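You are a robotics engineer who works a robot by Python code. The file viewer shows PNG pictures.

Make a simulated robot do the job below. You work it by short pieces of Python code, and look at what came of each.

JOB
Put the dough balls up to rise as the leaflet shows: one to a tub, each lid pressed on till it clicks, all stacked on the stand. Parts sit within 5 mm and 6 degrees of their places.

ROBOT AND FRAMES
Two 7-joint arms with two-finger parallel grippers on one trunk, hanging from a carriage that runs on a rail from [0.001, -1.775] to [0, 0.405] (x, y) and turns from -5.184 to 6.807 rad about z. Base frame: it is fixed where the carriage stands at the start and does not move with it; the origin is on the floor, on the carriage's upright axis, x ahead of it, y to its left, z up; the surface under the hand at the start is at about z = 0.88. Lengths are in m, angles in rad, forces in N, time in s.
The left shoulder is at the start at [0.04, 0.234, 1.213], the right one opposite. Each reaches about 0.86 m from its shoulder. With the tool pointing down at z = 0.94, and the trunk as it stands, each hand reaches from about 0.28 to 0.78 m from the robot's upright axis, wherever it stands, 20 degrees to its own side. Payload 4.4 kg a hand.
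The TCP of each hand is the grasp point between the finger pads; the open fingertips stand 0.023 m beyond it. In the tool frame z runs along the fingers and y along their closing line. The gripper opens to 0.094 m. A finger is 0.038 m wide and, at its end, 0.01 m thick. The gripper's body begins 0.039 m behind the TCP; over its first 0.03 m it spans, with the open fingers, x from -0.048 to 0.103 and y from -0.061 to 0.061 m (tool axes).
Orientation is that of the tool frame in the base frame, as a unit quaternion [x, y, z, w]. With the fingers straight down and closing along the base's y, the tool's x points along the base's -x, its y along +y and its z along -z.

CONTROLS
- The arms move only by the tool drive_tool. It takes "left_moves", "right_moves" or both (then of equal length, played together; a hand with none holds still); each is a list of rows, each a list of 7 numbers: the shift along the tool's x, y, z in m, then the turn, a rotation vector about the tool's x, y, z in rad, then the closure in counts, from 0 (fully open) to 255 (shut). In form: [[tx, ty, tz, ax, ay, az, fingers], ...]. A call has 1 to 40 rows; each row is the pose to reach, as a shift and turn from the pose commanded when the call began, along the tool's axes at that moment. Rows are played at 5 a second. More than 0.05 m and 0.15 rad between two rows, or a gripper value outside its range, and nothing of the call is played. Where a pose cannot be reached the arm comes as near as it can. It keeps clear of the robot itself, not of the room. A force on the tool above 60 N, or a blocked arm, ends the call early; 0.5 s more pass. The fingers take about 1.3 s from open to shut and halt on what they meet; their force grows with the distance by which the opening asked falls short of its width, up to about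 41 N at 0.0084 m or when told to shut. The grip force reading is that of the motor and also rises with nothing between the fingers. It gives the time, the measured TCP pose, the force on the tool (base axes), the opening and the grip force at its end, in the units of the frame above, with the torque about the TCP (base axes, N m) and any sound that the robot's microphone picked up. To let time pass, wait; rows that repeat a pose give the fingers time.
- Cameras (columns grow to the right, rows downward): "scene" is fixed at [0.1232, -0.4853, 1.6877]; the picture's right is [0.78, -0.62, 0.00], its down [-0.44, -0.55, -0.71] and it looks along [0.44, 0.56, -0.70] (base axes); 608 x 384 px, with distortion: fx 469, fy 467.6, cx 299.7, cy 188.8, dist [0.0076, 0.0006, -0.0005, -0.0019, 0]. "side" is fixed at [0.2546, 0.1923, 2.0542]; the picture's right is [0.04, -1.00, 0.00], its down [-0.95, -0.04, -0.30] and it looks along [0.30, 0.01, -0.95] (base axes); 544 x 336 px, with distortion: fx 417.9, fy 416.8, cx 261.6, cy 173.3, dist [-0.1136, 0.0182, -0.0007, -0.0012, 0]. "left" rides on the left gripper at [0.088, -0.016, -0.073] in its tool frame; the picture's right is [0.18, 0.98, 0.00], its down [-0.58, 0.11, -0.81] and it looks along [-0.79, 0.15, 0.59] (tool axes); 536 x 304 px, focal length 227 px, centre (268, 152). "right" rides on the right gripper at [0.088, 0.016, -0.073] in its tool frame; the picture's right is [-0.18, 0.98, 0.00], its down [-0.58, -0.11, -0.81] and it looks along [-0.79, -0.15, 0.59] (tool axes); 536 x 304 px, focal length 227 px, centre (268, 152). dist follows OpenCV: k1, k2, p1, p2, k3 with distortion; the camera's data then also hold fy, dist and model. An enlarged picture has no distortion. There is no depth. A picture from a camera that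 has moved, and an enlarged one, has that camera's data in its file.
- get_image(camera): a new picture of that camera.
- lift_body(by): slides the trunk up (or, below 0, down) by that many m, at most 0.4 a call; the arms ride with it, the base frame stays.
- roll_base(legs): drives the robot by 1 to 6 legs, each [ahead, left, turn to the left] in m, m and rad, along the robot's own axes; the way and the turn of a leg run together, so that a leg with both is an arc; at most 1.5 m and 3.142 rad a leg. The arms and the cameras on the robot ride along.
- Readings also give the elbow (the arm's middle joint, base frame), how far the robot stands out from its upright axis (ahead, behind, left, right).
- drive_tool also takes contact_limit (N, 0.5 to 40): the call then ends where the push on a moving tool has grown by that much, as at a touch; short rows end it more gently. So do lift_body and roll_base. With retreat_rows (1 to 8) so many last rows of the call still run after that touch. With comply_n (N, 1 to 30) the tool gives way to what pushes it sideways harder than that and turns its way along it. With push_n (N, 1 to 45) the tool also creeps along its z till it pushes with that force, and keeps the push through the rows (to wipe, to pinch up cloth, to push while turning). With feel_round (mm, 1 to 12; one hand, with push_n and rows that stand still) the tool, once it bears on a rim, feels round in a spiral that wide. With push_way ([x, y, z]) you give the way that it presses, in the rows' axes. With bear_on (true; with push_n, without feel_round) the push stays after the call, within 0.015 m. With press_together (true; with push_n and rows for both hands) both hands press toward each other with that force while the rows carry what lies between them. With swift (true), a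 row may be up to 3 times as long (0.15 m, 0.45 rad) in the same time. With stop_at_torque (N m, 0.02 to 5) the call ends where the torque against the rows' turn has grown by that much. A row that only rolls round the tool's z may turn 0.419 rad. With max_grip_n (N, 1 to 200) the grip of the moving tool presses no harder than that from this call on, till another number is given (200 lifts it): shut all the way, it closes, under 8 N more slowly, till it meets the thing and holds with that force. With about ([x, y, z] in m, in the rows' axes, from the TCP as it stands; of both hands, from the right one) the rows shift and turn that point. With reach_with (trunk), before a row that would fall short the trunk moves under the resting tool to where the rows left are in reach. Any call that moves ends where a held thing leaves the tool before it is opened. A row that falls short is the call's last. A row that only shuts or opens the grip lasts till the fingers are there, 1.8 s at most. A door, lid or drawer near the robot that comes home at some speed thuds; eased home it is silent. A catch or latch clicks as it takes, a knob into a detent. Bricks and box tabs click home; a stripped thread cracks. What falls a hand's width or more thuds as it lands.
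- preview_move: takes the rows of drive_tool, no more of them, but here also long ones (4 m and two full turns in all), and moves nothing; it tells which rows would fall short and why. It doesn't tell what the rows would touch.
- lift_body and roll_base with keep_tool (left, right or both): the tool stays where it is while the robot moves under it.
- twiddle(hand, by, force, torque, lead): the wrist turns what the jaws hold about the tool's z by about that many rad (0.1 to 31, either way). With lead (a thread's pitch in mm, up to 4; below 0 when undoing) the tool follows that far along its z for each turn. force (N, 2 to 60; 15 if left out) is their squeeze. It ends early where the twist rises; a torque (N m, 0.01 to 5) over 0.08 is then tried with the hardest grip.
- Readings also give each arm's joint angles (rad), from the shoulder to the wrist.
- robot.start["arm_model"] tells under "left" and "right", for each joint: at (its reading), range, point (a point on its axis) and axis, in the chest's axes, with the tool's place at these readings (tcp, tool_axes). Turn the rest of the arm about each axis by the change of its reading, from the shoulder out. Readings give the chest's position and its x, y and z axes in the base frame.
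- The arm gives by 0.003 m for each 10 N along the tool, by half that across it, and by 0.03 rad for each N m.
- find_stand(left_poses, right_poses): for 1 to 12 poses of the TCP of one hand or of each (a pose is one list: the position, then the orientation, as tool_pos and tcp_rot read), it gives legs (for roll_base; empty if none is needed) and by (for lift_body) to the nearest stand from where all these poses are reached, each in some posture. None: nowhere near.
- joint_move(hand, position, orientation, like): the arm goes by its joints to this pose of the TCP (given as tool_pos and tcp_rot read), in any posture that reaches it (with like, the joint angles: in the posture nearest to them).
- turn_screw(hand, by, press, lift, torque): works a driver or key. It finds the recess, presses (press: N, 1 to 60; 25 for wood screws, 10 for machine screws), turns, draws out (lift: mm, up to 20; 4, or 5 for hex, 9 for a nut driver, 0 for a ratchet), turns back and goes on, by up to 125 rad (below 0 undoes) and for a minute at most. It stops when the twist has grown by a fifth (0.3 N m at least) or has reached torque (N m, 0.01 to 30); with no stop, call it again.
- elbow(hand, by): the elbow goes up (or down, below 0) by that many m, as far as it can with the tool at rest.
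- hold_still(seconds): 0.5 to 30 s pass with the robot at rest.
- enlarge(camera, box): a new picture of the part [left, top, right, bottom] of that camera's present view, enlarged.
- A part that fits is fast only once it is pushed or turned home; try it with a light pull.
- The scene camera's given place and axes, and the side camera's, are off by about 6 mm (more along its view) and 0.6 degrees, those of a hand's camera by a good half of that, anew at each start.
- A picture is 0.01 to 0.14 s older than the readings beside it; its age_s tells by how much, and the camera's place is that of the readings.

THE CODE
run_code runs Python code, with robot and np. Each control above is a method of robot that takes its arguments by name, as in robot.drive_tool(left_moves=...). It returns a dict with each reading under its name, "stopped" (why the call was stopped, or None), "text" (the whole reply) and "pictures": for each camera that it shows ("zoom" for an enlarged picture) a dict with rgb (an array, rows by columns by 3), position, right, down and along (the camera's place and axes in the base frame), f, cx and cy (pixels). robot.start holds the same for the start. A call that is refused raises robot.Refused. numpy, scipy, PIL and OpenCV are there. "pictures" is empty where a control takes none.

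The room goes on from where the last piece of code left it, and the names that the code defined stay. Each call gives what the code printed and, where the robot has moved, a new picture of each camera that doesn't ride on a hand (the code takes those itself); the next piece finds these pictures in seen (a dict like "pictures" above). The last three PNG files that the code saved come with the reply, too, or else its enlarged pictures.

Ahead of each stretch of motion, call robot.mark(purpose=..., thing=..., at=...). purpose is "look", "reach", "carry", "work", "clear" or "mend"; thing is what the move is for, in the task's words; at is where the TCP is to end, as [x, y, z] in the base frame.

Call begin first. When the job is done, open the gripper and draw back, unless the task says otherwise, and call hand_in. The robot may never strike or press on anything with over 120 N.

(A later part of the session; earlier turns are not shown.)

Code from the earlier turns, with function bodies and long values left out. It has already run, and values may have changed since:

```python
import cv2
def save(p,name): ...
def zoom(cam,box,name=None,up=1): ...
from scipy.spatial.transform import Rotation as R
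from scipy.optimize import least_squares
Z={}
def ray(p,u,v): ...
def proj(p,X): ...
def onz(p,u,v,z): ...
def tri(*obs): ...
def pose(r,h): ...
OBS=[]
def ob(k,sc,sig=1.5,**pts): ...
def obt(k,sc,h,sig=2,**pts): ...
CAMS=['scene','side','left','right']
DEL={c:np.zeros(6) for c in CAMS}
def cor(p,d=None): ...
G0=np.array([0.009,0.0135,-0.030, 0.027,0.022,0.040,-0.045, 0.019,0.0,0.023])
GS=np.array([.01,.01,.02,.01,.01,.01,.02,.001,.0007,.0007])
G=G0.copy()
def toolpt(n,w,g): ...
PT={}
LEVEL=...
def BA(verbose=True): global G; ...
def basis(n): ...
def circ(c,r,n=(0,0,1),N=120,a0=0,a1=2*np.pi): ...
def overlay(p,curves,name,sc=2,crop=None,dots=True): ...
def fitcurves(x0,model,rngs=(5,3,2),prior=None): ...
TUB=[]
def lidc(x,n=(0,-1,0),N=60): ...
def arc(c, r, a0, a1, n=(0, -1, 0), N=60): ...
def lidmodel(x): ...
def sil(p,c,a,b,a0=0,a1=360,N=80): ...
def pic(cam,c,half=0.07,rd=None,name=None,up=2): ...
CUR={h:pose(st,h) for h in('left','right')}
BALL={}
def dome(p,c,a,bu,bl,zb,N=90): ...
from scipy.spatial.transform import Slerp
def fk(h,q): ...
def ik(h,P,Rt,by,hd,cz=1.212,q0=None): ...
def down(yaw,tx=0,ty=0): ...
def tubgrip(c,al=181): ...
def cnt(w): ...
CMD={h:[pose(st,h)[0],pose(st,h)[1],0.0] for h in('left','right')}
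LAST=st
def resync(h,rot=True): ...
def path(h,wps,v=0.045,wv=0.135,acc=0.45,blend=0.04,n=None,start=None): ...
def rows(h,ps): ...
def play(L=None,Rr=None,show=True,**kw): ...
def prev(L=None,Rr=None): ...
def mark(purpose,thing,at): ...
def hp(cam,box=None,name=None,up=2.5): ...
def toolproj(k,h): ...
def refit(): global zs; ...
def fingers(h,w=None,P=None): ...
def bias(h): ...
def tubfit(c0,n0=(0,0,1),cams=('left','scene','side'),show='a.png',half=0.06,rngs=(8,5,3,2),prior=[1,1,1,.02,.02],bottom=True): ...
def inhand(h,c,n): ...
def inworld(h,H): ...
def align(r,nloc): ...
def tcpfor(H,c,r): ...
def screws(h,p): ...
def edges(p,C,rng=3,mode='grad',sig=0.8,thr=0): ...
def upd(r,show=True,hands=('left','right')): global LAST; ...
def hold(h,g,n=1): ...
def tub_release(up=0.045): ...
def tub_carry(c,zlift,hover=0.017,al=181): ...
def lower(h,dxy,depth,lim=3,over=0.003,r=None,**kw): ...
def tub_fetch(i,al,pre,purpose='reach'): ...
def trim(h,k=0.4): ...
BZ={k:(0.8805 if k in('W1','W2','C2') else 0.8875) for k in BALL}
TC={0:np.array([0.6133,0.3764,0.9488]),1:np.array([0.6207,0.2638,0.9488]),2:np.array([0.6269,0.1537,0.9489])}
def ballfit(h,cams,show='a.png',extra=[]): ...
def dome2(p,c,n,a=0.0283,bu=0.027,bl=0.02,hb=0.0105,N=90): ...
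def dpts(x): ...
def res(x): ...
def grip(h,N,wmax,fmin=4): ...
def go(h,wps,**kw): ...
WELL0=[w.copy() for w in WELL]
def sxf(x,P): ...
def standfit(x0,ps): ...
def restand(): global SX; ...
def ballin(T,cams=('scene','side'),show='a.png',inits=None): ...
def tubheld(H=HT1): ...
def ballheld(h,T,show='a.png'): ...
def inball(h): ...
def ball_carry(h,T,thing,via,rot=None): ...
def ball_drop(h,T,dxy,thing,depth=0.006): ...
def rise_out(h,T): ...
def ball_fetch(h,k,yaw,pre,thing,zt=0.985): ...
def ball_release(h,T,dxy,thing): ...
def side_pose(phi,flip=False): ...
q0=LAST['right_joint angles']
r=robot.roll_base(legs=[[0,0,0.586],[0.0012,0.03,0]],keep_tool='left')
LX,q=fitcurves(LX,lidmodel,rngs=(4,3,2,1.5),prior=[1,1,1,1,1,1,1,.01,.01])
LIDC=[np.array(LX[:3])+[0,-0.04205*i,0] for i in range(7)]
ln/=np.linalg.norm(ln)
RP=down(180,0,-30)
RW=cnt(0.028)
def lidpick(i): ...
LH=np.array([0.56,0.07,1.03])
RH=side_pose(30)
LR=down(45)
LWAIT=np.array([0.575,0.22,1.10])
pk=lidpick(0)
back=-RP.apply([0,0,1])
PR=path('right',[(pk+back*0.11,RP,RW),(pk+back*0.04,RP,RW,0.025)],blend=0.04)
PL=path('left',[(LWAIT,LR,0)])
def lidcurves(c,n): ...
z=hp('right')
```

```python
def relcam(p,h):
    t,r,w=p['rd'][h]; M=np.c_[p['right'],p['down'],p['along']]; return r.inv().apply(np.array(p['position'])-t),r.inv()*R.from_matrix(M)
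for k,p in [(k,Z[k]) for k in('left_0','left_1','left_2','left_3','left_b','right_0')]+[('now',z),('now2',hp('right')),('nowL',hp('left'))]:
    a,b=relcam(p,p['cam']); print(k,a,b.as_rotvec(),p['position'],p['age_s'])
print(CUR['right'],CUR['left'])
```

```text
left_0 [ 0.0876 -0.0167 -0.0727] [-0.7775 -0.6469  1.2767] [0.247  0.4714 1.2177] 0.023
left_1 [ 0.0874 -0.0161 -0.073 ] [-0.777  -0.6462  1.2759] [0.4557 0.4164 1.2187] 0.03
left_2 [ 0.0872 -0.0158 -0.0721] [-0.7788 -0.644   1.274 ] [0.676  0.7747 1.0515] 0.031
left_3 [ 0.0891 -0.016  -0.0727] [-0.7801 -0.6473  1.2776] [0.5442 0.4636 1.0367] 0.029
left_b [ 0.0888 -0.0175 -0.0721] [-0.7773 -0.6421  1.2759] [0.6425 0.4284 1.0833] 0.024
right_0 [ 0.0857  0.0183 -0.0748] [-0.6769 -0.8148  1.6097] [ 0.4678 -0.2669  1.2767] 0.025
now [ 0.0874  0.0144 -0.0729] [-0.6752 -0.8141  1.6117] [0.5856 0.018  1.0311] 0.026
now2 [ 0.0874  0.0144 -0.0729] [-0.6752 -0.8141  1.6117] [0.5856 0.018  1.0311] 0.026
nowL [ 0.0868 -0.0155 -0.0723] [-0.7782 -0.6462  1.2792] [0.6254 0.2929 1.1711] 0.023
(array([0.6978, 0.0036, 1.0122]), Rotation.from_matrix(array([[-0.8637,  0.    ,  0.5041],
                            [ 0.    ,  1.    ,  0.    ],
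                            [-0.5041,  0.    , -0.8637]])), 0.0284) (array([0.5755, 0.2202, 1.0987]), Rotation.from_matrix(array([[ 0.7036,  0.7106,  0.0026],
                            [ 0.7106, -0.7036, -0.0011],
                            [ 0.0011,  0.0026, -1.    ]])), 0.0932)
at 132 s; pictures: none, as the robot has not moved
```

```python
MOUNT={'left':(np.array([.088,-.016,-.073]),R.from_rotvec([-0.778,-0.646,1.2765])),'right':(np.array([.088,.016,-.073]),R.from_rotvec([-0.676,-0.8145,1.611]))}
def fixcam(p):
    h=p['cam']
    if h not in MOUNT or p.get('fixed'): return p
    t,r,w=p['rd'][h]; M=R.from_matrix(np.c_[p['right'],p['down'],p['along']]); r2=M*MOUNT[h][1].inv(); t2=np.array(p['position'])-r2.apply(MOUNT[h][0])
    ra=R.concatenate([r,r2]).mean(); ta=(t+t2)/2
    p['rd']=dict(p['rd']); p['rd'][h]=(ta,ra,w); p['position']=ta+ra.apply(MOUNT[h][0]); p['right'],p['down'],p['along']=(ra*MOUNT[h][1]).as_matrix().T; p['fixed']=True; p.pop('q',None)
    return p
for p in Z.values(): fixcam(p)
_hp=hp
def hp(*a,**k): return fixcam(_hp(*a,**k))
Z['right_4']=hp('right',None,'a.png',3)
ob('right_4',2.5,2.5,lBR=(701,149),lpNL=(899,183),lpFL=(896,253),lb10=(1110,267),p1f=(708,143))
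obt('right_4',2.5,'right',b2_p_m=(285,550),b1_p_m=(418,542),b1_p_p=(787,516),b2_p_p=(961,505))
def BA(verbose=True):
    global G
    names=sorted({o[1] for o in OBS if ':' not in o[1]}); idx={n:i for i,n in enumerate(names)}; keys=sorted({o[0] for o in OBS}); groups={k:[o for o in OBS if o[0]==k] for k in keys}
    pk=lambda k,h:(h,)+tuple(np.round(Z[k]['rd'][h][0]/0.02+0.13).astype(int))
    poses=sorted({pk(k,Z[k]['cam']) for k in keys if Z[k]['cam'] in MOUNT}|{pk(o[0],o[1].split(':')[0]) for o in OBS if ':' in o[1]}); pi={p:i for i,p in enumerate(poses)}; n0=34+3*len(names)
    x0=np.r_[np.concatenate([DEL[c] for c in CAMS]),G,np.concatenate([PT[n] for n in names]),np.zeros(6*len(poses))]
    def res(x,det=False):
        D={c:x[6*i:6*i+6] for i,c in enumerate(CAMS)}; g=x[24:34]; P=x[34:n0].reshape(-1,3); E=x[n0:].reshape(-1,6); out=[];lab=[]
        for k in keys:
            cam=Z[k]['cam']; p=cor(Z[k],D[cam]); X=[]
            for _,n,u,v,s in groups[k]:
                if ':' in n:
                    h,m=n.split(':'); t,r,w=Z[k]['rd'][h]; y=r.apply(toolpt(m,w,g)); e=E[pi[pk(k,h)]]
                    X.append(t+y if cam==h else t+e[:3]+y+np.cross(e[3:],y))
                elif cam in MOUNT:
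                    e=E[pi[pk(k,cam)]]; t=Z[k]['rd'][cam][0]; X.append(P[idx[n]]-e[:3]-np.cross(e[3:],P[idx[n]]-t))
                else: X.append(P[idx[n]])
            e=(proj(p,np.array(X))-np.array([o[2:4] for o in groups[k]]))/np.array([[o[4]] for o in groups[k]]); out.append(e.ravel()); lab+=[(k,o[1],ee) for o,ee in zip(groups[k],e)]
        if det: return lab
        for c in CAMS: out.append(D[c]/((1 if c in('scene','side') else 0.6)*np.array([.004,.004,.007,.007,.007,.007])))
        out.append((g-G0)/GS); out.append((E/[.0006,.0006,.0006,.0015,.0015,.0015]).ravel())
        for L in LEVEL: zz=np.array([P[idx[n]][2] for n in L if n in idx]); out.append((zz-zz.mean())/0.0003)
        return np.concatenate(out)
    sol=least_squares(res,x0,x_scale=0.001,loss='soft_l1',f_scale=2,max_nfev=12); x=sol.x
    for i,c in enumerate(CAMS): DEL[c]=x[6*i:6*i+6]; print(c,DEL[c])
    G=x[24:34]
    for n in names: PT[n]=x[34+3*idx[n]:37+3*idx[n]]
    print('G',G,'rms',np.sqrt(np.mean(sol.fun**2)),[(k,n,e.round(1)) for k,n,e in res(x,True) if np.abs(e).max()>2.5])
old={n:PT[n].copy() for n in PT}; BA(); print({n:((PT[n]-old[n])*1000).round(1) for n in('sNL','sNR','sFR','bNL','yNR','p1','p14')})
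z=hp('right'); overlay(z,lidcurves(LIDC[0],ln)+[fingers('right',P=z['rd']['right'])]+[np.vstack(lidcurves(LIDC[1],ln))],'a.png',2.5);
```

```text
scene [ 0.0016  0.0025  0.0044 -0.0012 -0.004  -0.0076]
side [-0.0017 -0.0016  0.0012  0.0029 -0.0011  0.0022]
left [-0.0017 -0.0019  0.004   0.004   0.0043 -0.0066]
right [ 0.0042  0.0009  0.0011 -0.0048  0.0007 -0.0034]
G [ 0.01    0.0158 -0.0335  0.0264  0.0216  0.0395 -0.0487  0.0183  0.0011  0.0229] rms 0.4766508089594015 []
{'sNL': array([-0.1, -0. , -0.3]), 'sNR': array([-0.2,  0.2, -0.3]), 'sFR': array([-0.2,  0.1, -0.3]), 'bNL': array([ 0.2,  0.1, -0.7]), 'yNR': array([-0.3,  0.4, -0.4]), 'p1': array([-0.2,  0. , -0.4]), 'p14': array([ 0.2,  0.5, -0.4])}
at 132 s; pictures: a.png
```

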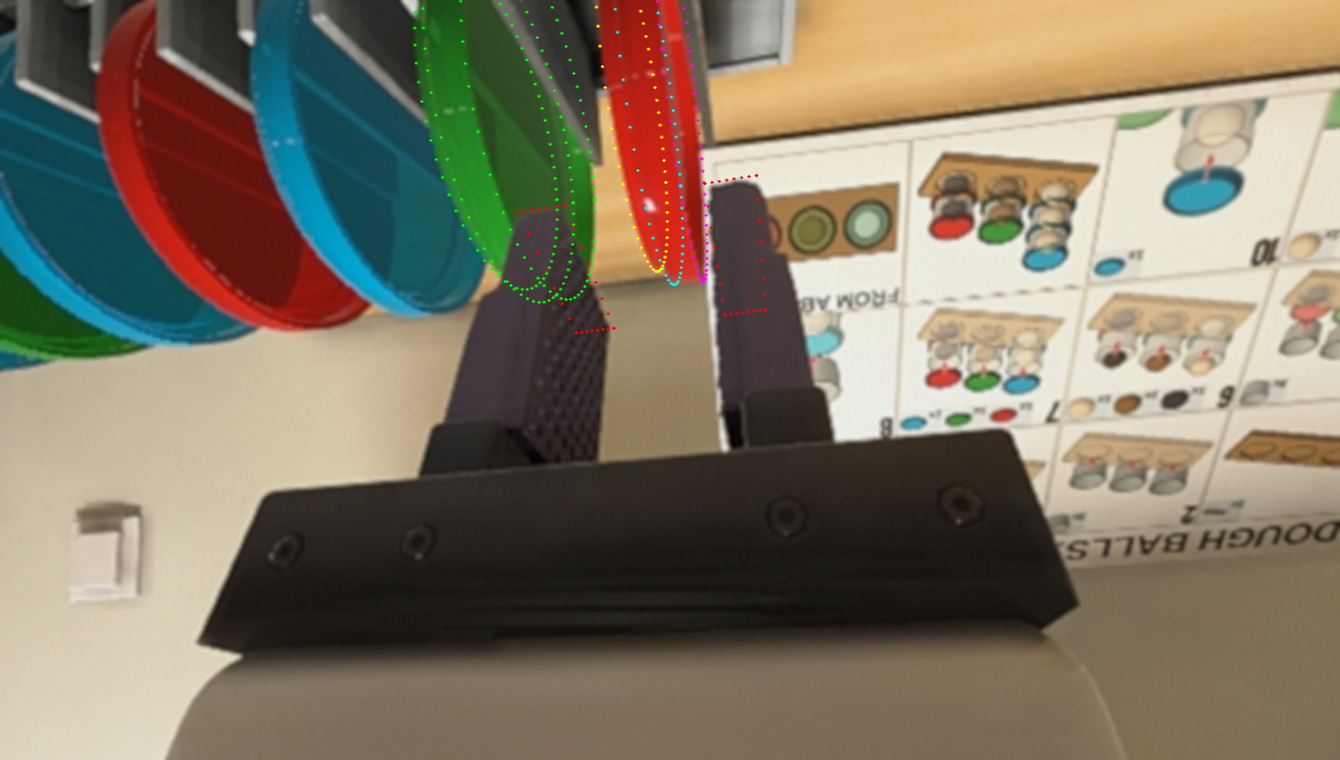

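```python
def hp(cam,*a,**k):
    p=_hp(cam,*a,**k); p['rd']={h:pose(LAST,h) for h in MOUNT}; fixcam(p)
    if cam in MOUNT: CUR[cam]=p['rd'][cam]
    return p
zs=np.mean([PT[n][2] for n in LEVEL[0]])
for i in range(3): WELL0[i],q=fitcurves(WELL0[i],lambda x:[(Z[k],circ([x[0],x[1],zs],x[2]),'grad') for k in('side_stand','scene_stand')],rngs=(2,1.5))
SC=np.r_[WELL0[1][:2],zs]; x00,q=standfit([0,0,0],[Z['scene_stand'],Z['side_stand']])
for i in range(4): TUB[i],q=fitcurves(TUB[i],lambda x:[(Z[k],circ(x[:3],x[3]),'ridge') for k in('side_tubs','scene_tubs')],rngs=(3,2))
print(TUB[:4])
mark('reach','red lid',pk)
go('right',[(pk,RP,RW,0.018)]); grip('right',20,0.02)
z=hp('right'); overlay(z,lidcurves(LIDC[0],ln)+[fingers('right')],'a.png',2.5)
def box(lo,hi,n=5): return np.stack(np.meshgrid(*[np.linspace(a,b,n) for a,b in zip(lo,hi)]),-1).reshape(-1,3)
def handpts(h,w=0.03):
    s=1 if h=='right' else -1
    return np.vstack([box([-.019,-w/2-.014,-.039],[.019,w/2+.014,.023]),box([-.028,-.061,-.09],[.028,.061,-.039]),box([-.048,-.02,-.09],[-.028,.02,-.039],3),box([.07,s*.016-.018,-.1],[.106,s*.016+.018,-.055],3),box([-.05,-.05,-.21],[.05,.05,-.1])])
STACK=[0.949]*3; INRACK=set(range(7)); BALLS_LEFT={'W1','W3','B2','C2'}
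def clear(X,skip=()):
    d={'table':(X[:,2]-0.889).min()}
    def cyl(c,r,top): a=np.linalg.norm(X[:,:2]-c[:2],axis=1)-r; b=X[:,2]-top; return np.where((a<0)&(b<0),np.maximum(a,b),np.hypot(np.maximum(a,0),np.maximum(b,0))).min()
    for i in range(3): d['stack%d'%i]=cyl(TC[i],0.05,STACK[i])
    for k in BALLS_LEFT: d[k]=cyl(BALL[k],0.029,BZ[k]+0.038)
    for i in INRACK:
        a=np.hypot(X[:,0]-LIDC[i][0],X[:,2]-LIDC[i][2])-0.05; b=np.abs(X[:,1]-(LIDC[i][1]-0.007))-0.008; d['lid%d'%i]=np.where((a<0)&(b<0),np.maximum(a,b),np.hypot(np.maximum(a,0),np.maximum(b,0))).min()
    E=np.abs(X-[0.741,-0.12,0.9])-[0.045,0.138,0.027]; d['rack']=(np.linalg.norm(np.maximum(E,0),axis=1)+np.minimum(E.max(1),0)).min()
    d={k:v for k,v in d.items() if k not in skip}; k=min(d,key=d.get); return '%s %.0f'%(k,d[k]*1000)
LIDR=np.vstack([circ([0,y,0.047],0.0495,(0,1,0),30) for y in(-.007,.007)])
def to_handover(i):
    p0=CMD['right'][0]; ph=LH+[0,0,0.0068]-RH.apply([0,0,0.047]); sl=Slerp([0,1],R.concatenate([RP,RH]))
    return path('right',[(p0+[-0.008,0,0.055],None,None,0.025),([0.61,p0[1],1.06],sl(0.2),None,0.04),([0.535,(p0[1]+2*ph[1])/3,1.055],sl(0.7),None),(ph,RH,None)],blend=0.03)
PR=to_handover(0); INRACK.discard(0)
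print([(clear(p+r.apply(handpts('right',0.014))),clear(p+r.apply(LIDR))) for p,r,g in PR]); prev(None,PR);
```

```text
[array([0.5566, 0.5706, 0.9451, 0.0448]), array([0.5537, 0.6829, 0.9448, 0.0449]), array([0.6523, 0.6294, 0.9448, 0.0448]), array([0.6496, 0.7417, 0.9444, 0.0449])]
t 133.7 stopped: -
  right [0.7179 0.0028 0.9801] err [ 0.6 -0.8  2.1] [-0. -5.  0.] w 0.0284 grip 0.0 F [-1.0, 0.1, 0.9] T [0.02, 0.03, -0.01] elb [ 0.39 -0.2   1.16]
grip 135.1 0.0132 18.5 0 [1.5, 1.7, -0.5]
[('lid1 12', 'rack -21'), ('lid1 12', 'rack -17'), ('lid1 22', 'rack 6'), ('lid1 45', 'lid1 22'), ('lid1 70', 'lid1 19'), ('lid1 97', 'lid1 31'), ('W3 103', 'lid1 44'), ('W3 103', 'lid1 52'), ('W3 103', 'lid1 60'), ('W3 105', 'W3 66'), ('table 102', 'W3 71'), ('table 100', 'W3 77'), ('table 100', 'W3 83'), ('W1 97', 'W3 89'), ('W1 92', 'stack2 89'), ('W1 86', 'stack2 87'), ('W1 78', 'stack2 85'), ('W1 71', 'stack2 83'), ('W1 68', 'stack2 82'), ('W1 67', 'stack2 81')]
20 rows: every row is in reach
at 135 s; pictures: scene, side, a.png
```

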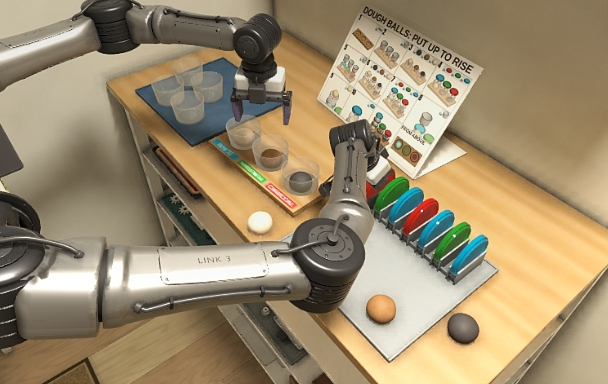

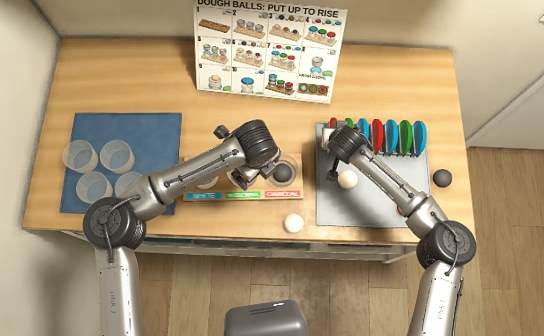

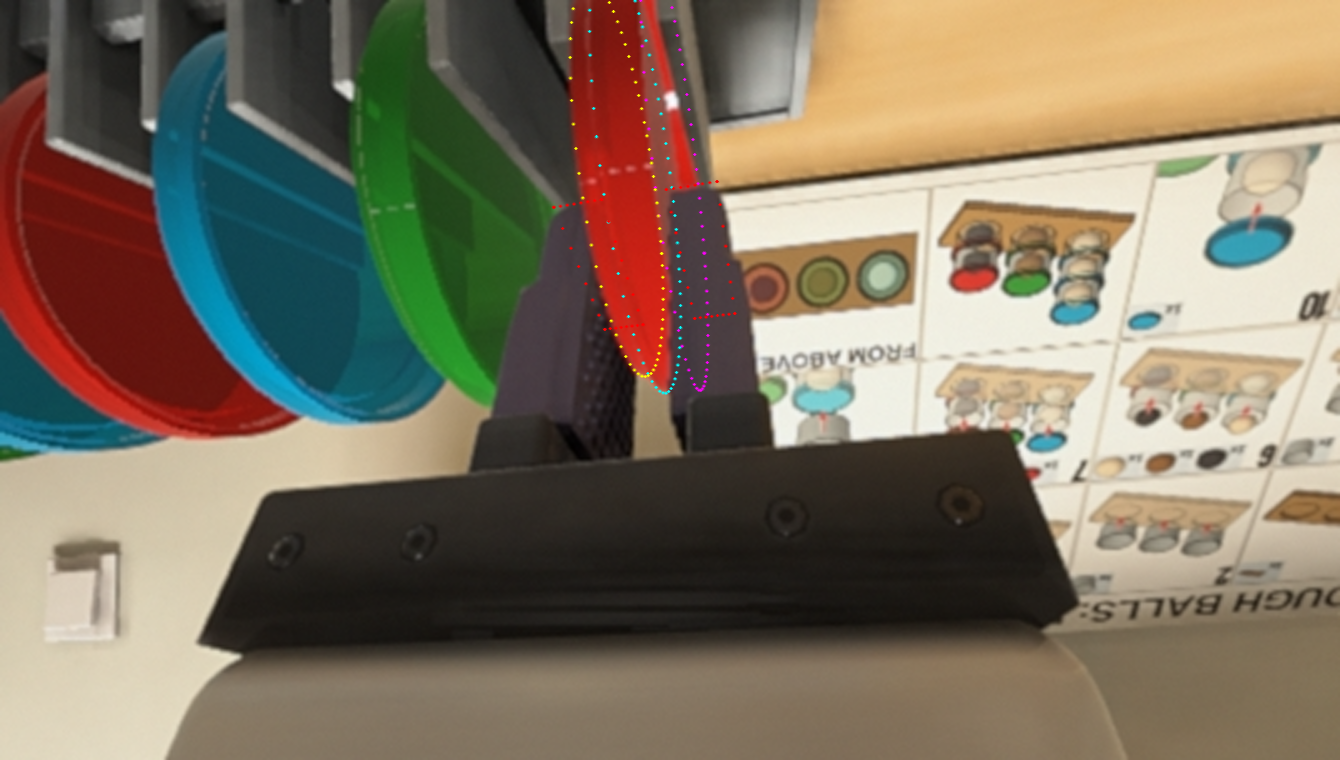

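```python
mark('carry','red lid',PR[-1][0]); r=play(None,PR)
def lidedges(p,c,n,N=60):
    "the lid's outline as seen from p: near foot of the skirt and far shoulder"
    o=cor(p)['position']; a,b=basis(n); d=o-c; t=np.arctan2(d@b,d@a)
    return [(p,circ(c,0.0495,n,N,t-1.35,t+1.35),'grad'),(p,circ(c+n*0.0087,0.0495,n,N,t+1.8,t+2*np.pi-1.8),'grad')]
def silh(p,c,n,N=120):
    q=cor(p); P=np.vstack([circ(c,0.0495,n,241),circ(c+n*0.0087,0.0495,n,241),circ(c+n*0.0136,0.0451,n,241)]); uv=proj(q,P); u0=uv.mean(0); 
    from scipy.spatial import ConvexHull
    v=ConvexHull(uv).vertices; Q=np.vstack([P[v],P[v[:1]]]); U=np.vstack([uv[v],uv[v[:1]]]); s=np.r_[0,np.cumsum(np.linalg.norm(np.diff(U,axis=0),axis=1))]; ss=np.linspace(0,s[-1],N)
    return np.c_[[np.interp(ss,s,Q[:,j]) for j in range(3)]].T
COL={'red':lambda a:(a[...,0]-np.maximum(a[...,1],a[...,2]))/(a.max(-1)+10),'green':lambda a:(a[...,1]-np.maximum(a[...,0],a[...,2]))/(a.max(-1)+10),'blue':lambda a:(a[...,2]-a[...,0])/(a.max(-1)+10)}
def lidfit(c0,n0=(0,0,1),cams=('side','scene'),show='a.png',rngs=(10,6,4,2,2),prior=[1,1,1,.05,.05],half=0.065,ps=None,extra=[]):
    ps=ps or [hp(c) if c in MOUNT else pic(c,c0,half) for c in cams]; n0=np.array(n0,float)/n0[2]; x=np.r_[c0,n0[:2]]; x00_=x.copy()
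    def nn(x): n=np.array([x[3],x[4],1]); return n/np.linalg.norm(n)
    for rng in rngs:
        # outline points in the lid's own frame, so that they follow the pose
        n=nn(x); a,b=basis(n); B=np.c_[a,b,n]; loc=[(silh(p,x[:3],n)-x[:3])@B for p in ps]
        def model(y): m=nn(y); a,b=basis(m); return [(p,y[:3]+L@np.c_[a,b,m].T,'grad') for p,L in zip(ps,loc)]
        E=[edges(p,C,rng,m,thr=2.0) for p,C,m in model(x)]
        def res(y): return np.concatenate([((proj(q,C)-e)*nr).sum(1)[ok] for (p,C,m),(e,nr,ok,q) in zip(model(y),E)]+[(y-x00_)/np.array(prior)])
        s=least_squares(res,x,x_scale=[.001]*3+[.02]*2,loss='cauchy',f_scale=0.5); x=s.x
    n=nn(x)
    if show:
        ims=[overlay(p,[silh(p,x[:3],n,70),circ(x[:3]+n*0.0136,0.045,n,50)]+extra,None,2) for p in ps]; ims=[cv2.resize(i,(860,int(860*i.shape[0]/i.shape[1])),interpolation=cv2.INTER_AREA) for i in ims]
        H=max(i.shape[0] for i in ims); ims=[np.pad(i,((0,H-i.shape[0]),(0,0),(0,0))) for i in ims]
        if len(ims)%2 and len(ims)>1: ims.append(ims[0]*0)
        save(np.vstack([np.hstack(ims[i:i+2]) for i in range(0,len(ims),2)]),show)
    print('lid',x[:3],'tilt deg',np.degrees(x[3:]).round(2),(round(float(np.median(np.abs(s.fun))),2),len(s.fun))); return x[:3],n
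HR=(np.array([0,0.0068,0.048]),np.array([0,-1.,0]))
c,n=lidfit(*inworld('right',HR),cams=('side','scene','right','left')); print(inhand('right',c,n))
```

```text
t 139.3 stopped: -
  right [0.5181 0.0456 1.0382] err [-1.2 -0.9  1.4] [0. 0. 2.] w 0.0131 grip 18.3 F [0.4, -0.6, -0.6] T [-0.02, -0.02, -0.01] elb [ 0.31 -0.32  1.18]
lid [0.5601 0.0674 1.0286] tilt deg [2.14 1.03] (0.26, 388)
(array([0.0017, 0.0085, 0.0465]), array([ 0.0027, -0.9992,  0.04  ]))
at 139 s; pictures: scene, side, a.png
```

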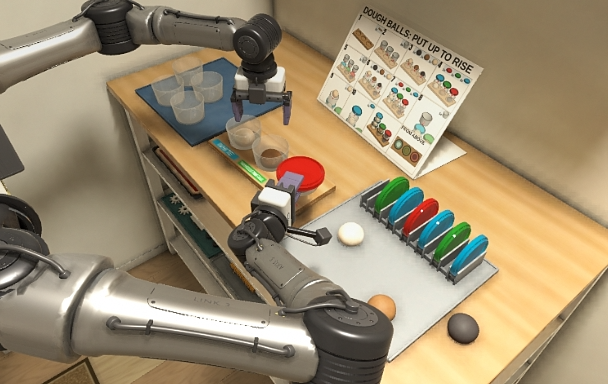

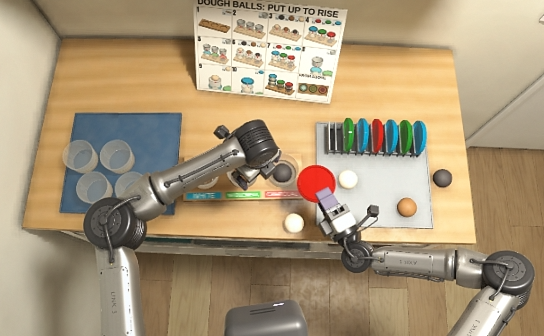

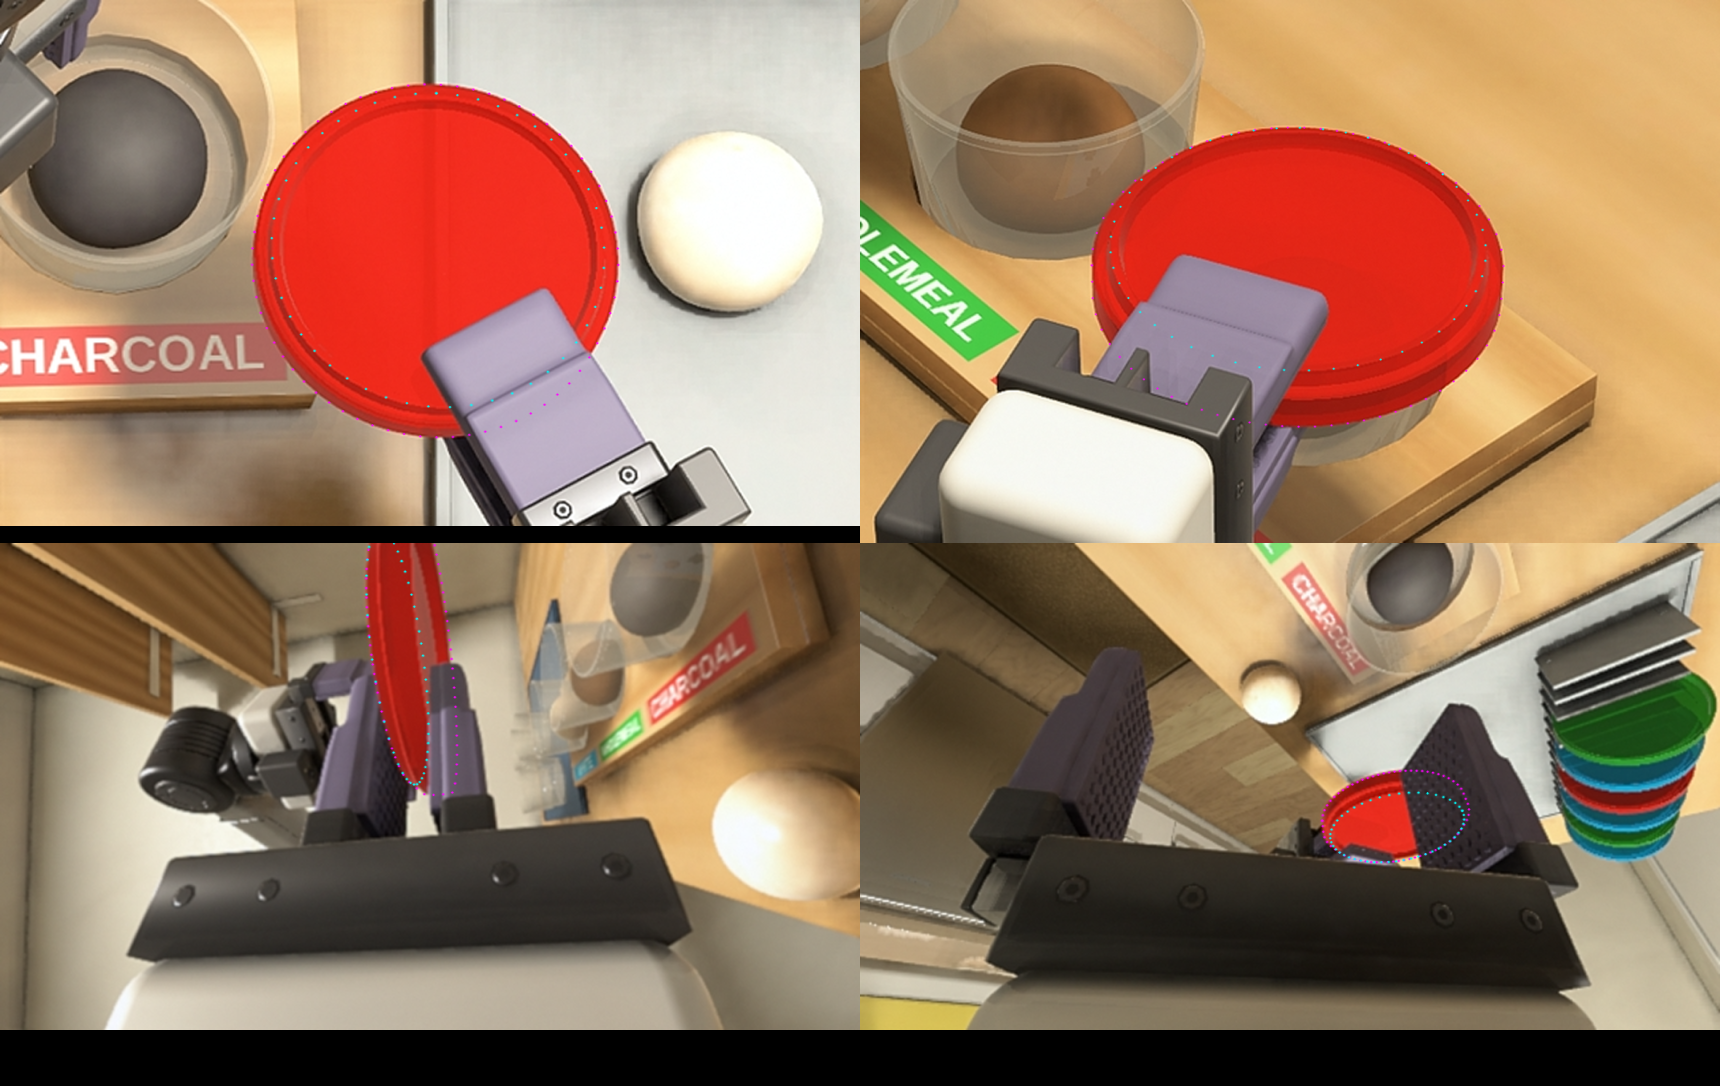

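```python
def square(r,n):
    "the downward pose r, leaned so that it points along -n"
    z=-r.apply([0,0,1]); a=np.cross(z,n); return R.from_rotvec(a/max(np.linalg.norm(a),1e-9)*np.arcsin(np.linalg.norm(a)))*r
lc,lnn=c,n; trim('left',0.7)
rg=square(LR,lnn); pg=lc+lnn*(0.0091+0.023)
PL=path('left',[(pg+lnn*0.045,rg,0),(pg+lnn*0.0105,rg,0,0.02)],blend=0.025); prev(PL); mark('reach','red lid',pg); play(PL)
z=hp('left'); c1,n1=lidfit(lc,lnn,ps=[z],rngs=(5,3,2),prior=[1,1,1,.005,.005],show=None); print(inhand('left',c1,n1))
c2,n2=lidfit(lc,lnn,cams=('left','scene'),rngs=(4,3,2),prior=[1,1,1,.005,.005],extra=[fingers('left')]); print(inhand('left',c2,n2))
```

```text
8 rows: every row is in reach
t 141.4 stopped: -
  left [0.5613 0.0677 1.0711] err [-0.4 -0.4 -0. ] [-4. -1. -1.] w 0.0932 grip 0.0 F [0.2, -0.4, 0.7] T [0.01, -0.03, 0.02] elb [0.4  0.35 1.22]
lid [0.5604 0.068  1.0287] tilt deg [2.13 1.01] (0.19, 86)
(array([ 0.0019, -0.0007,  0.0423]), array([-0.0026,  0.0028, -1.    ]))
lid [0.5605 0.068  1.0288] tilt deg [2.06 1.02] (0.23, 180)
(array([ 0.0019, -0.0007,  0.0423]), array([-0.0033,  0.0019, -1.    ]))
at 141 s; pictures: scene, side, a.png
```

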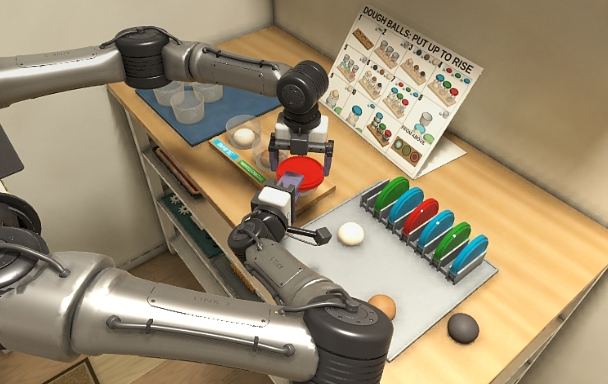

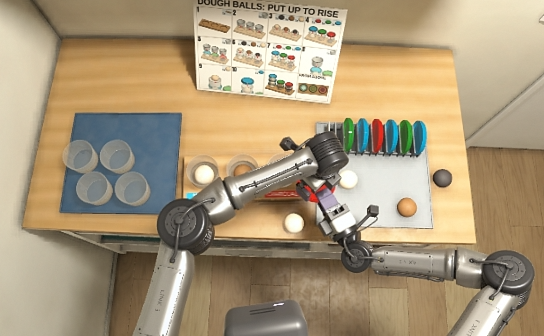

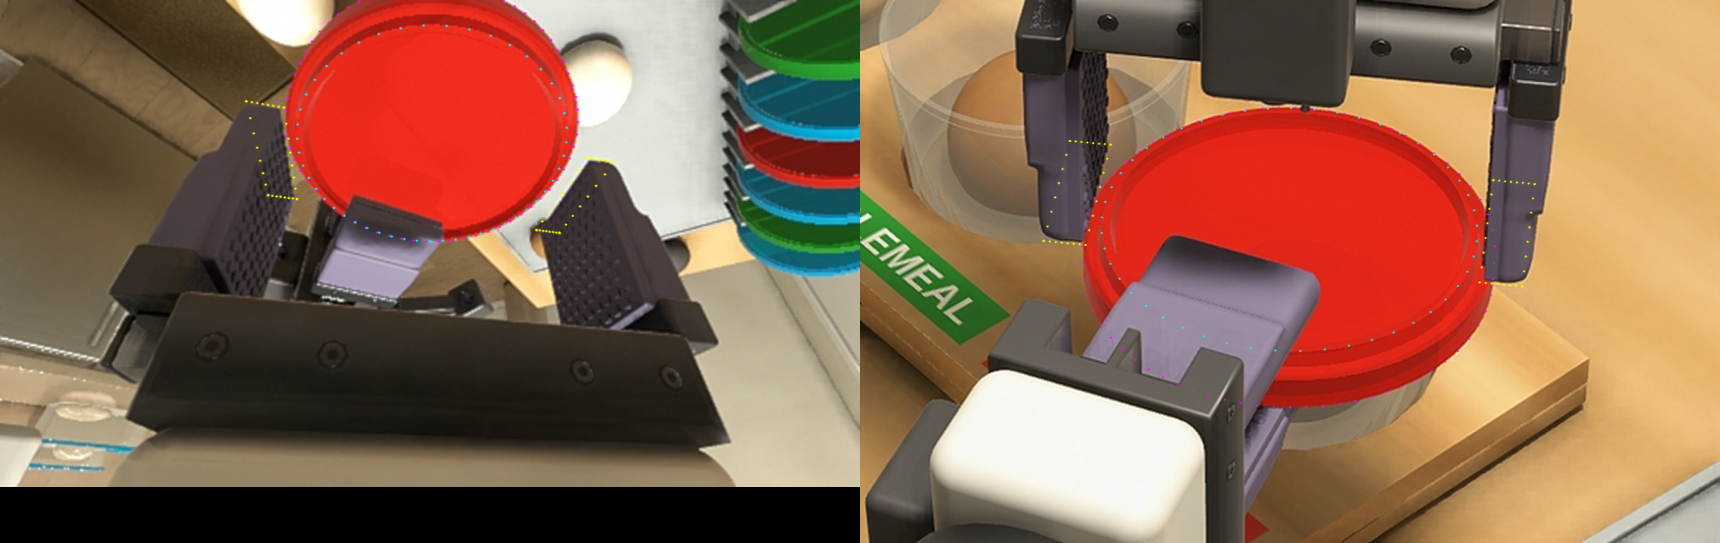

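```python
def ring_down(c,n):
    H=inhand('left',c,n); d=H[0]-[0,0,0.0313]; p0,r0,_=CMD['left']; dw=CUR['left'][1].apply(d); dl=CUR['left'][1].apply([d[0],d[1],0]); dz=dw-dl
    return play([(p0+dl+dz*f,r0,0) for f in(0.2,0.5,0.75,0.9,1.0)],contact_limit=4)
ring_down(c2,n2)
c3,n3=lidfit(lc,lnn,cams=('left','scene'),rngs=(4,3,2),prior=[1,1,1,.02,.02],extra=[fingers('left')]); print(inhand('left',c3,n3))
z=pic('right',lc,0.04,name='b.png') if False else hp('right',[180,0,360,150],'b.png',2)
```

```text
t 142.7 stopped: -
  left [0.5617 0.0693 1.0604] err [-0.5 -0.4  0.3] [-4. -1. -1.] w 0.0932 grip 0.0 F [0.4, -0.4, 1.1] T [0.03, 0.04, -0.04] elb [0.4  0.35 1.22]
lid [0.56   0.0679 1.0282] tilt deg [1.75 1.25] (0.46, 182)
(array([-0.0009, -0.    ,  0.0322]), array([-0.0037, -0.0051, -1.    ]))
at 143 s; pictures: scene, side, a.png, b.png
```

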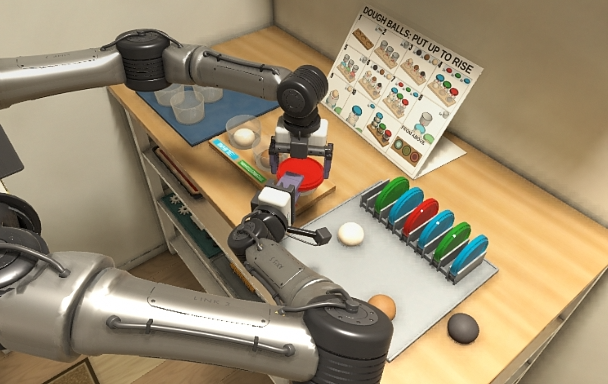

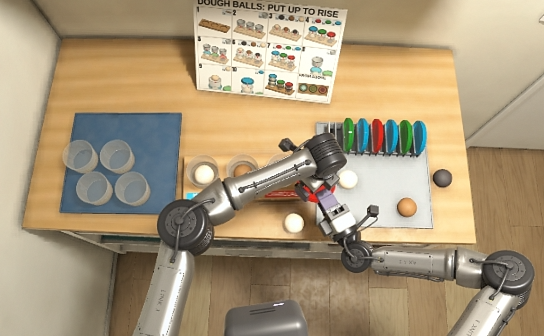

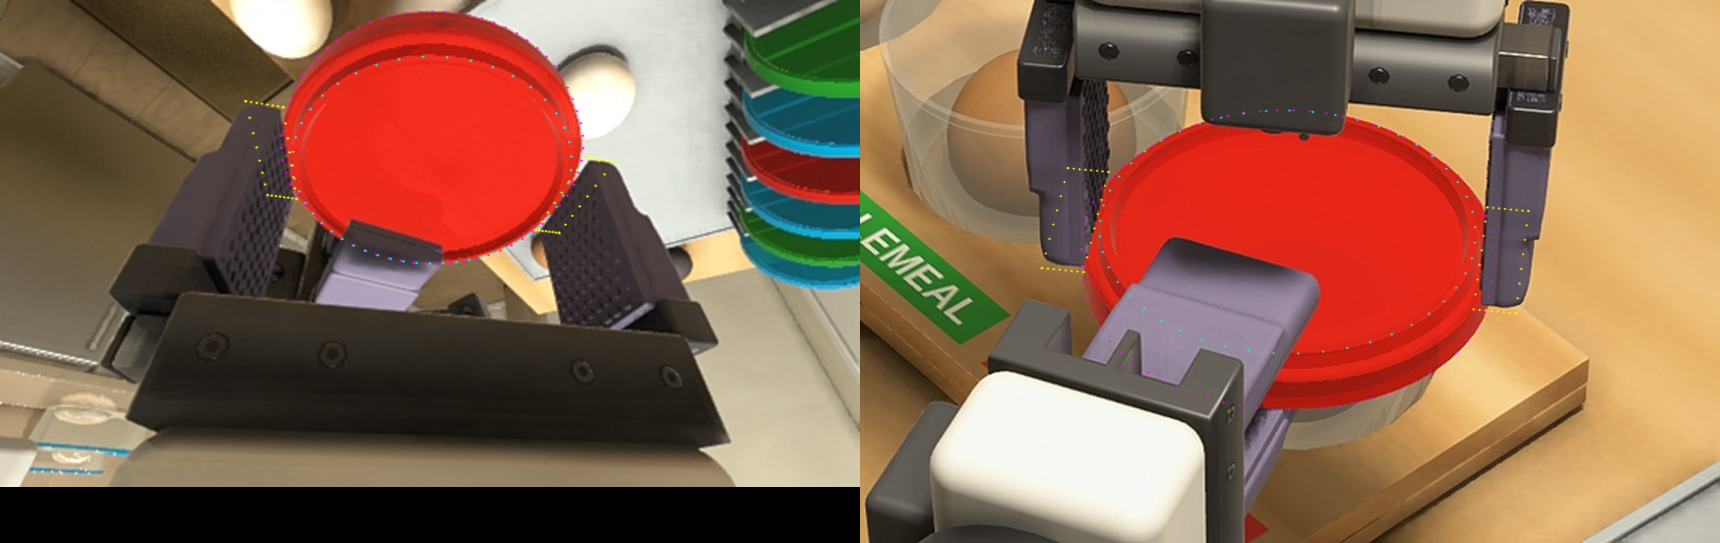

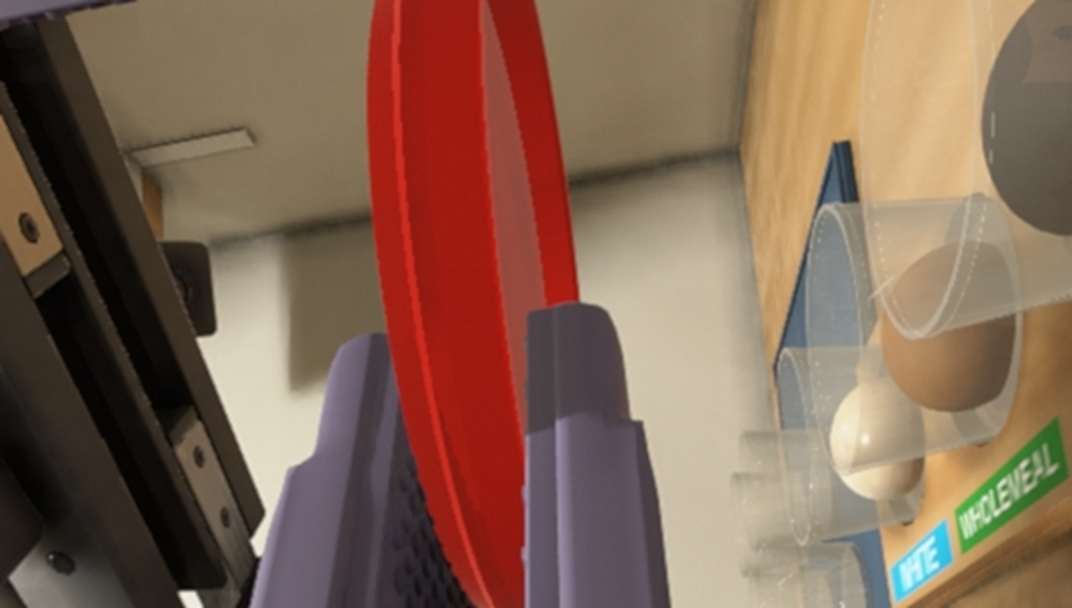

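```python
grip('left',30,0.092,fmin=10)
assert 0.085<CUR['left'][2]<0.092
p0,r0,_=CMD['right']; p1=p0-r0.apply([0,0,0.05]); mark('clear','red lid',p1)
play(None,hold('right',RW),show=False); print(CUR['right'][2])
go('right',[(p1,None,None,0.025)])
upd(LAST,True,('left',))
c3,n3=lidfit(c3,n3,cams=('left','scene','right'),rngs=(6,4,3,2),prior=[1,1,1,.05,.05],extra=[fingers('left')]); HL=inhand('left',c3,n3); print(HL)
```

```text
grip 143.8 0.0872 22.0 0 [-0.9, 0.1, 1.4]
0.028
t 146.2 stopped: -
  right [0.476  0.0212 1.0375] err [ 0.  -0.3  0.7] [-6. -2.  0.] w 0.028 grip 0.3 F [0.1, 0.3, 0.2] T [-0.02, 0.01, 0.0] elb [ 0.29 -0.35  1.18]
t 146.2 stopped: -
  left [0.5616 0.0694 1.0599] err [-0.6 -0.3 -0.2] [-0.  1. -1.] w 0.0873 grip 22.4 F [-0.6, 0.1, -0.1] T [-0.03, -0.02, 0.01] elb [0.4  0.35 1.22]
lid [0.5598 0.0678 1.0275] tilt deg [2.17 1.09] (0.46, 259)
(array([-0.001 ,  0.0001,  0.0325]), array([ 0.0002, -0.0005, -1.    ]))
at 146 s; pictures: scene, side, a.png
```

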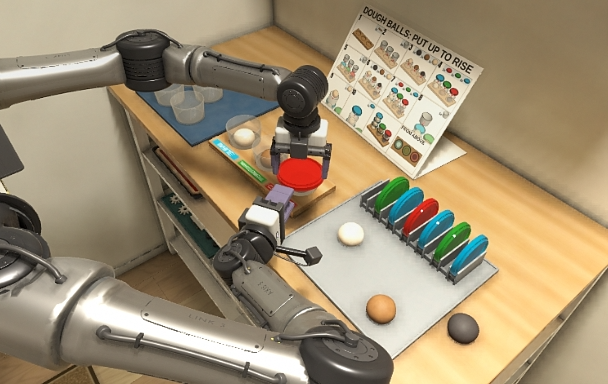

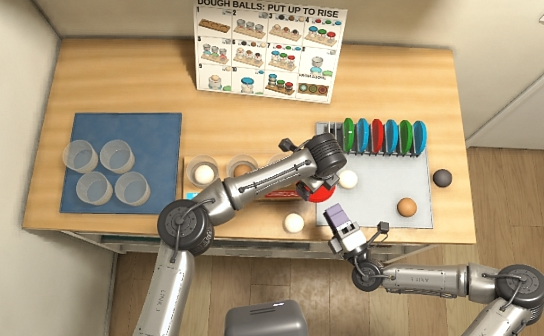

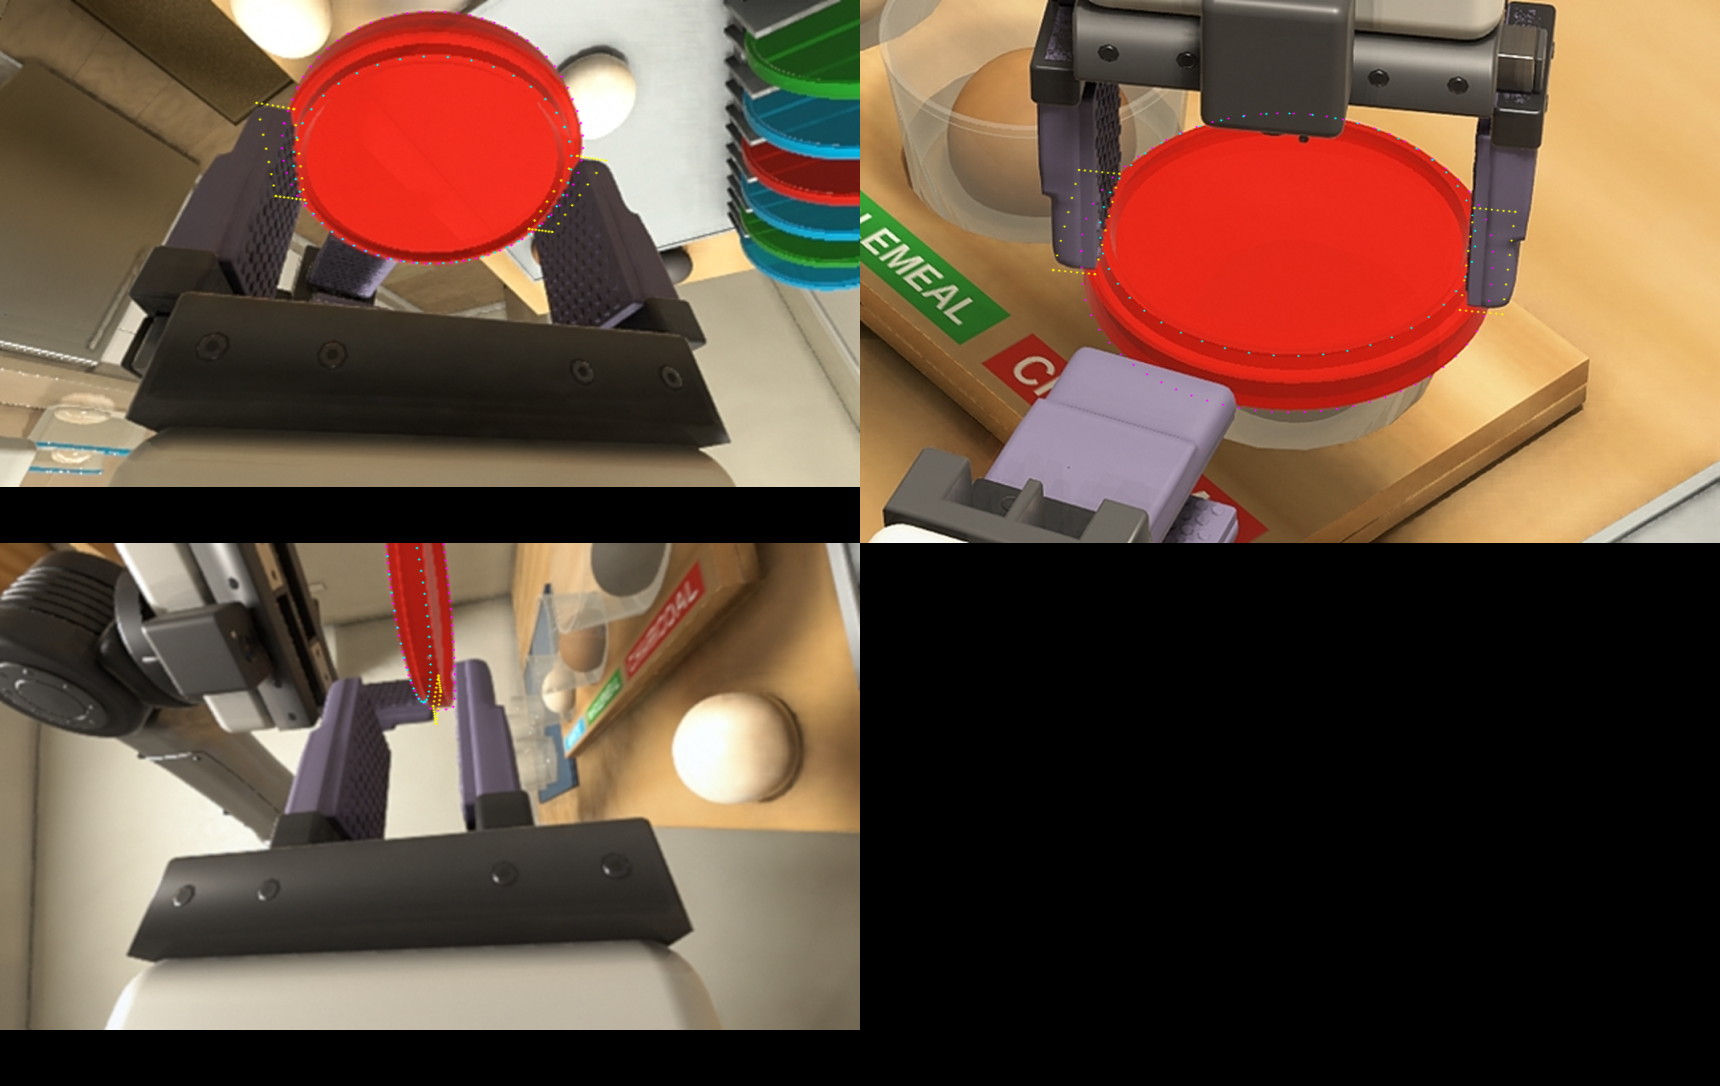

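```python
for i in range(3): TC[i]=TC[i]+[-0.0002,0.0001,-0.0003]
def lid_hover(T,thing,via=[],hv=0.005):
    pp,rp=tcpfor(HL,np.array(T),LR); mark('carry',thing,pp-[0,0,.006])
    return go('left',via+[(pp+[0,0,0.03],rp,None,0.035),(pp+[0,0,hv],rp,None,0.015)],blend=0.025)
trim('left')
r=lid_hover(TC[2],'red lid')
def tubsides(p,c,N=14):
    o=cor(p)['position']; d=(o-c)[:2]; d/=np.linalg.norm(d); out=[]
    for s in(1,-1):
        k=0.105*(o[2]-c[2])/np.linalg.norm((o-c)[:2]); t=np.arctan2(d[1],d[0])+s*np.arccos(np.clip((0.046/np.linalg.norm((o-c)[:2]))+k,-1,1))
        h=np.linspace(0.008,0.044,N); rr=0.0462-0.0062*h/0.0575; out.append(np.c_[c[0]+rr*np.cos(t),c[1]+rr*np.sin(t),c[2]-h])
    return out
c,n=lidfit(*inworld('left',HL),cams=('left','scene','side','right'),rngs=(5,3,2),prior=[1,1,1,.01,.01],extra=[circ(TC[2],.046,N=50)]); print(inhand('left',c,n),'lid-tub mm',((c-TC[2])*1000).round(1))
S=pic('scene',TC[2]-[0,0,.01],0.05); overlay(S,tubsides(S,TC[2])+[silh(S,c,n)],'b.png',2);
```

```text
t 148.0 stopped: -
  left [0.6271 0.1505 0.9853] err [ 0.2 -0.5 -0.7] [-5.  0. -1.] w 0.0873 grip 22.1 F [0.8, 0.5, 0.1] T [0.01, 0.01, 0.03] elb [0.4  0.38 1.18]
lid [0.626  0.1499 0.9522] tilt deg [0.41 0.84] (0.46, 341)
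(array([-0.0015, -0.0002,  0.033 ]), array([ 0.0114, -0.0029, -0.9999])) lid-tub mm [-0.2 -0.4  3.6]
at 148 s; pictures: scene, side, a.png, b.png
```

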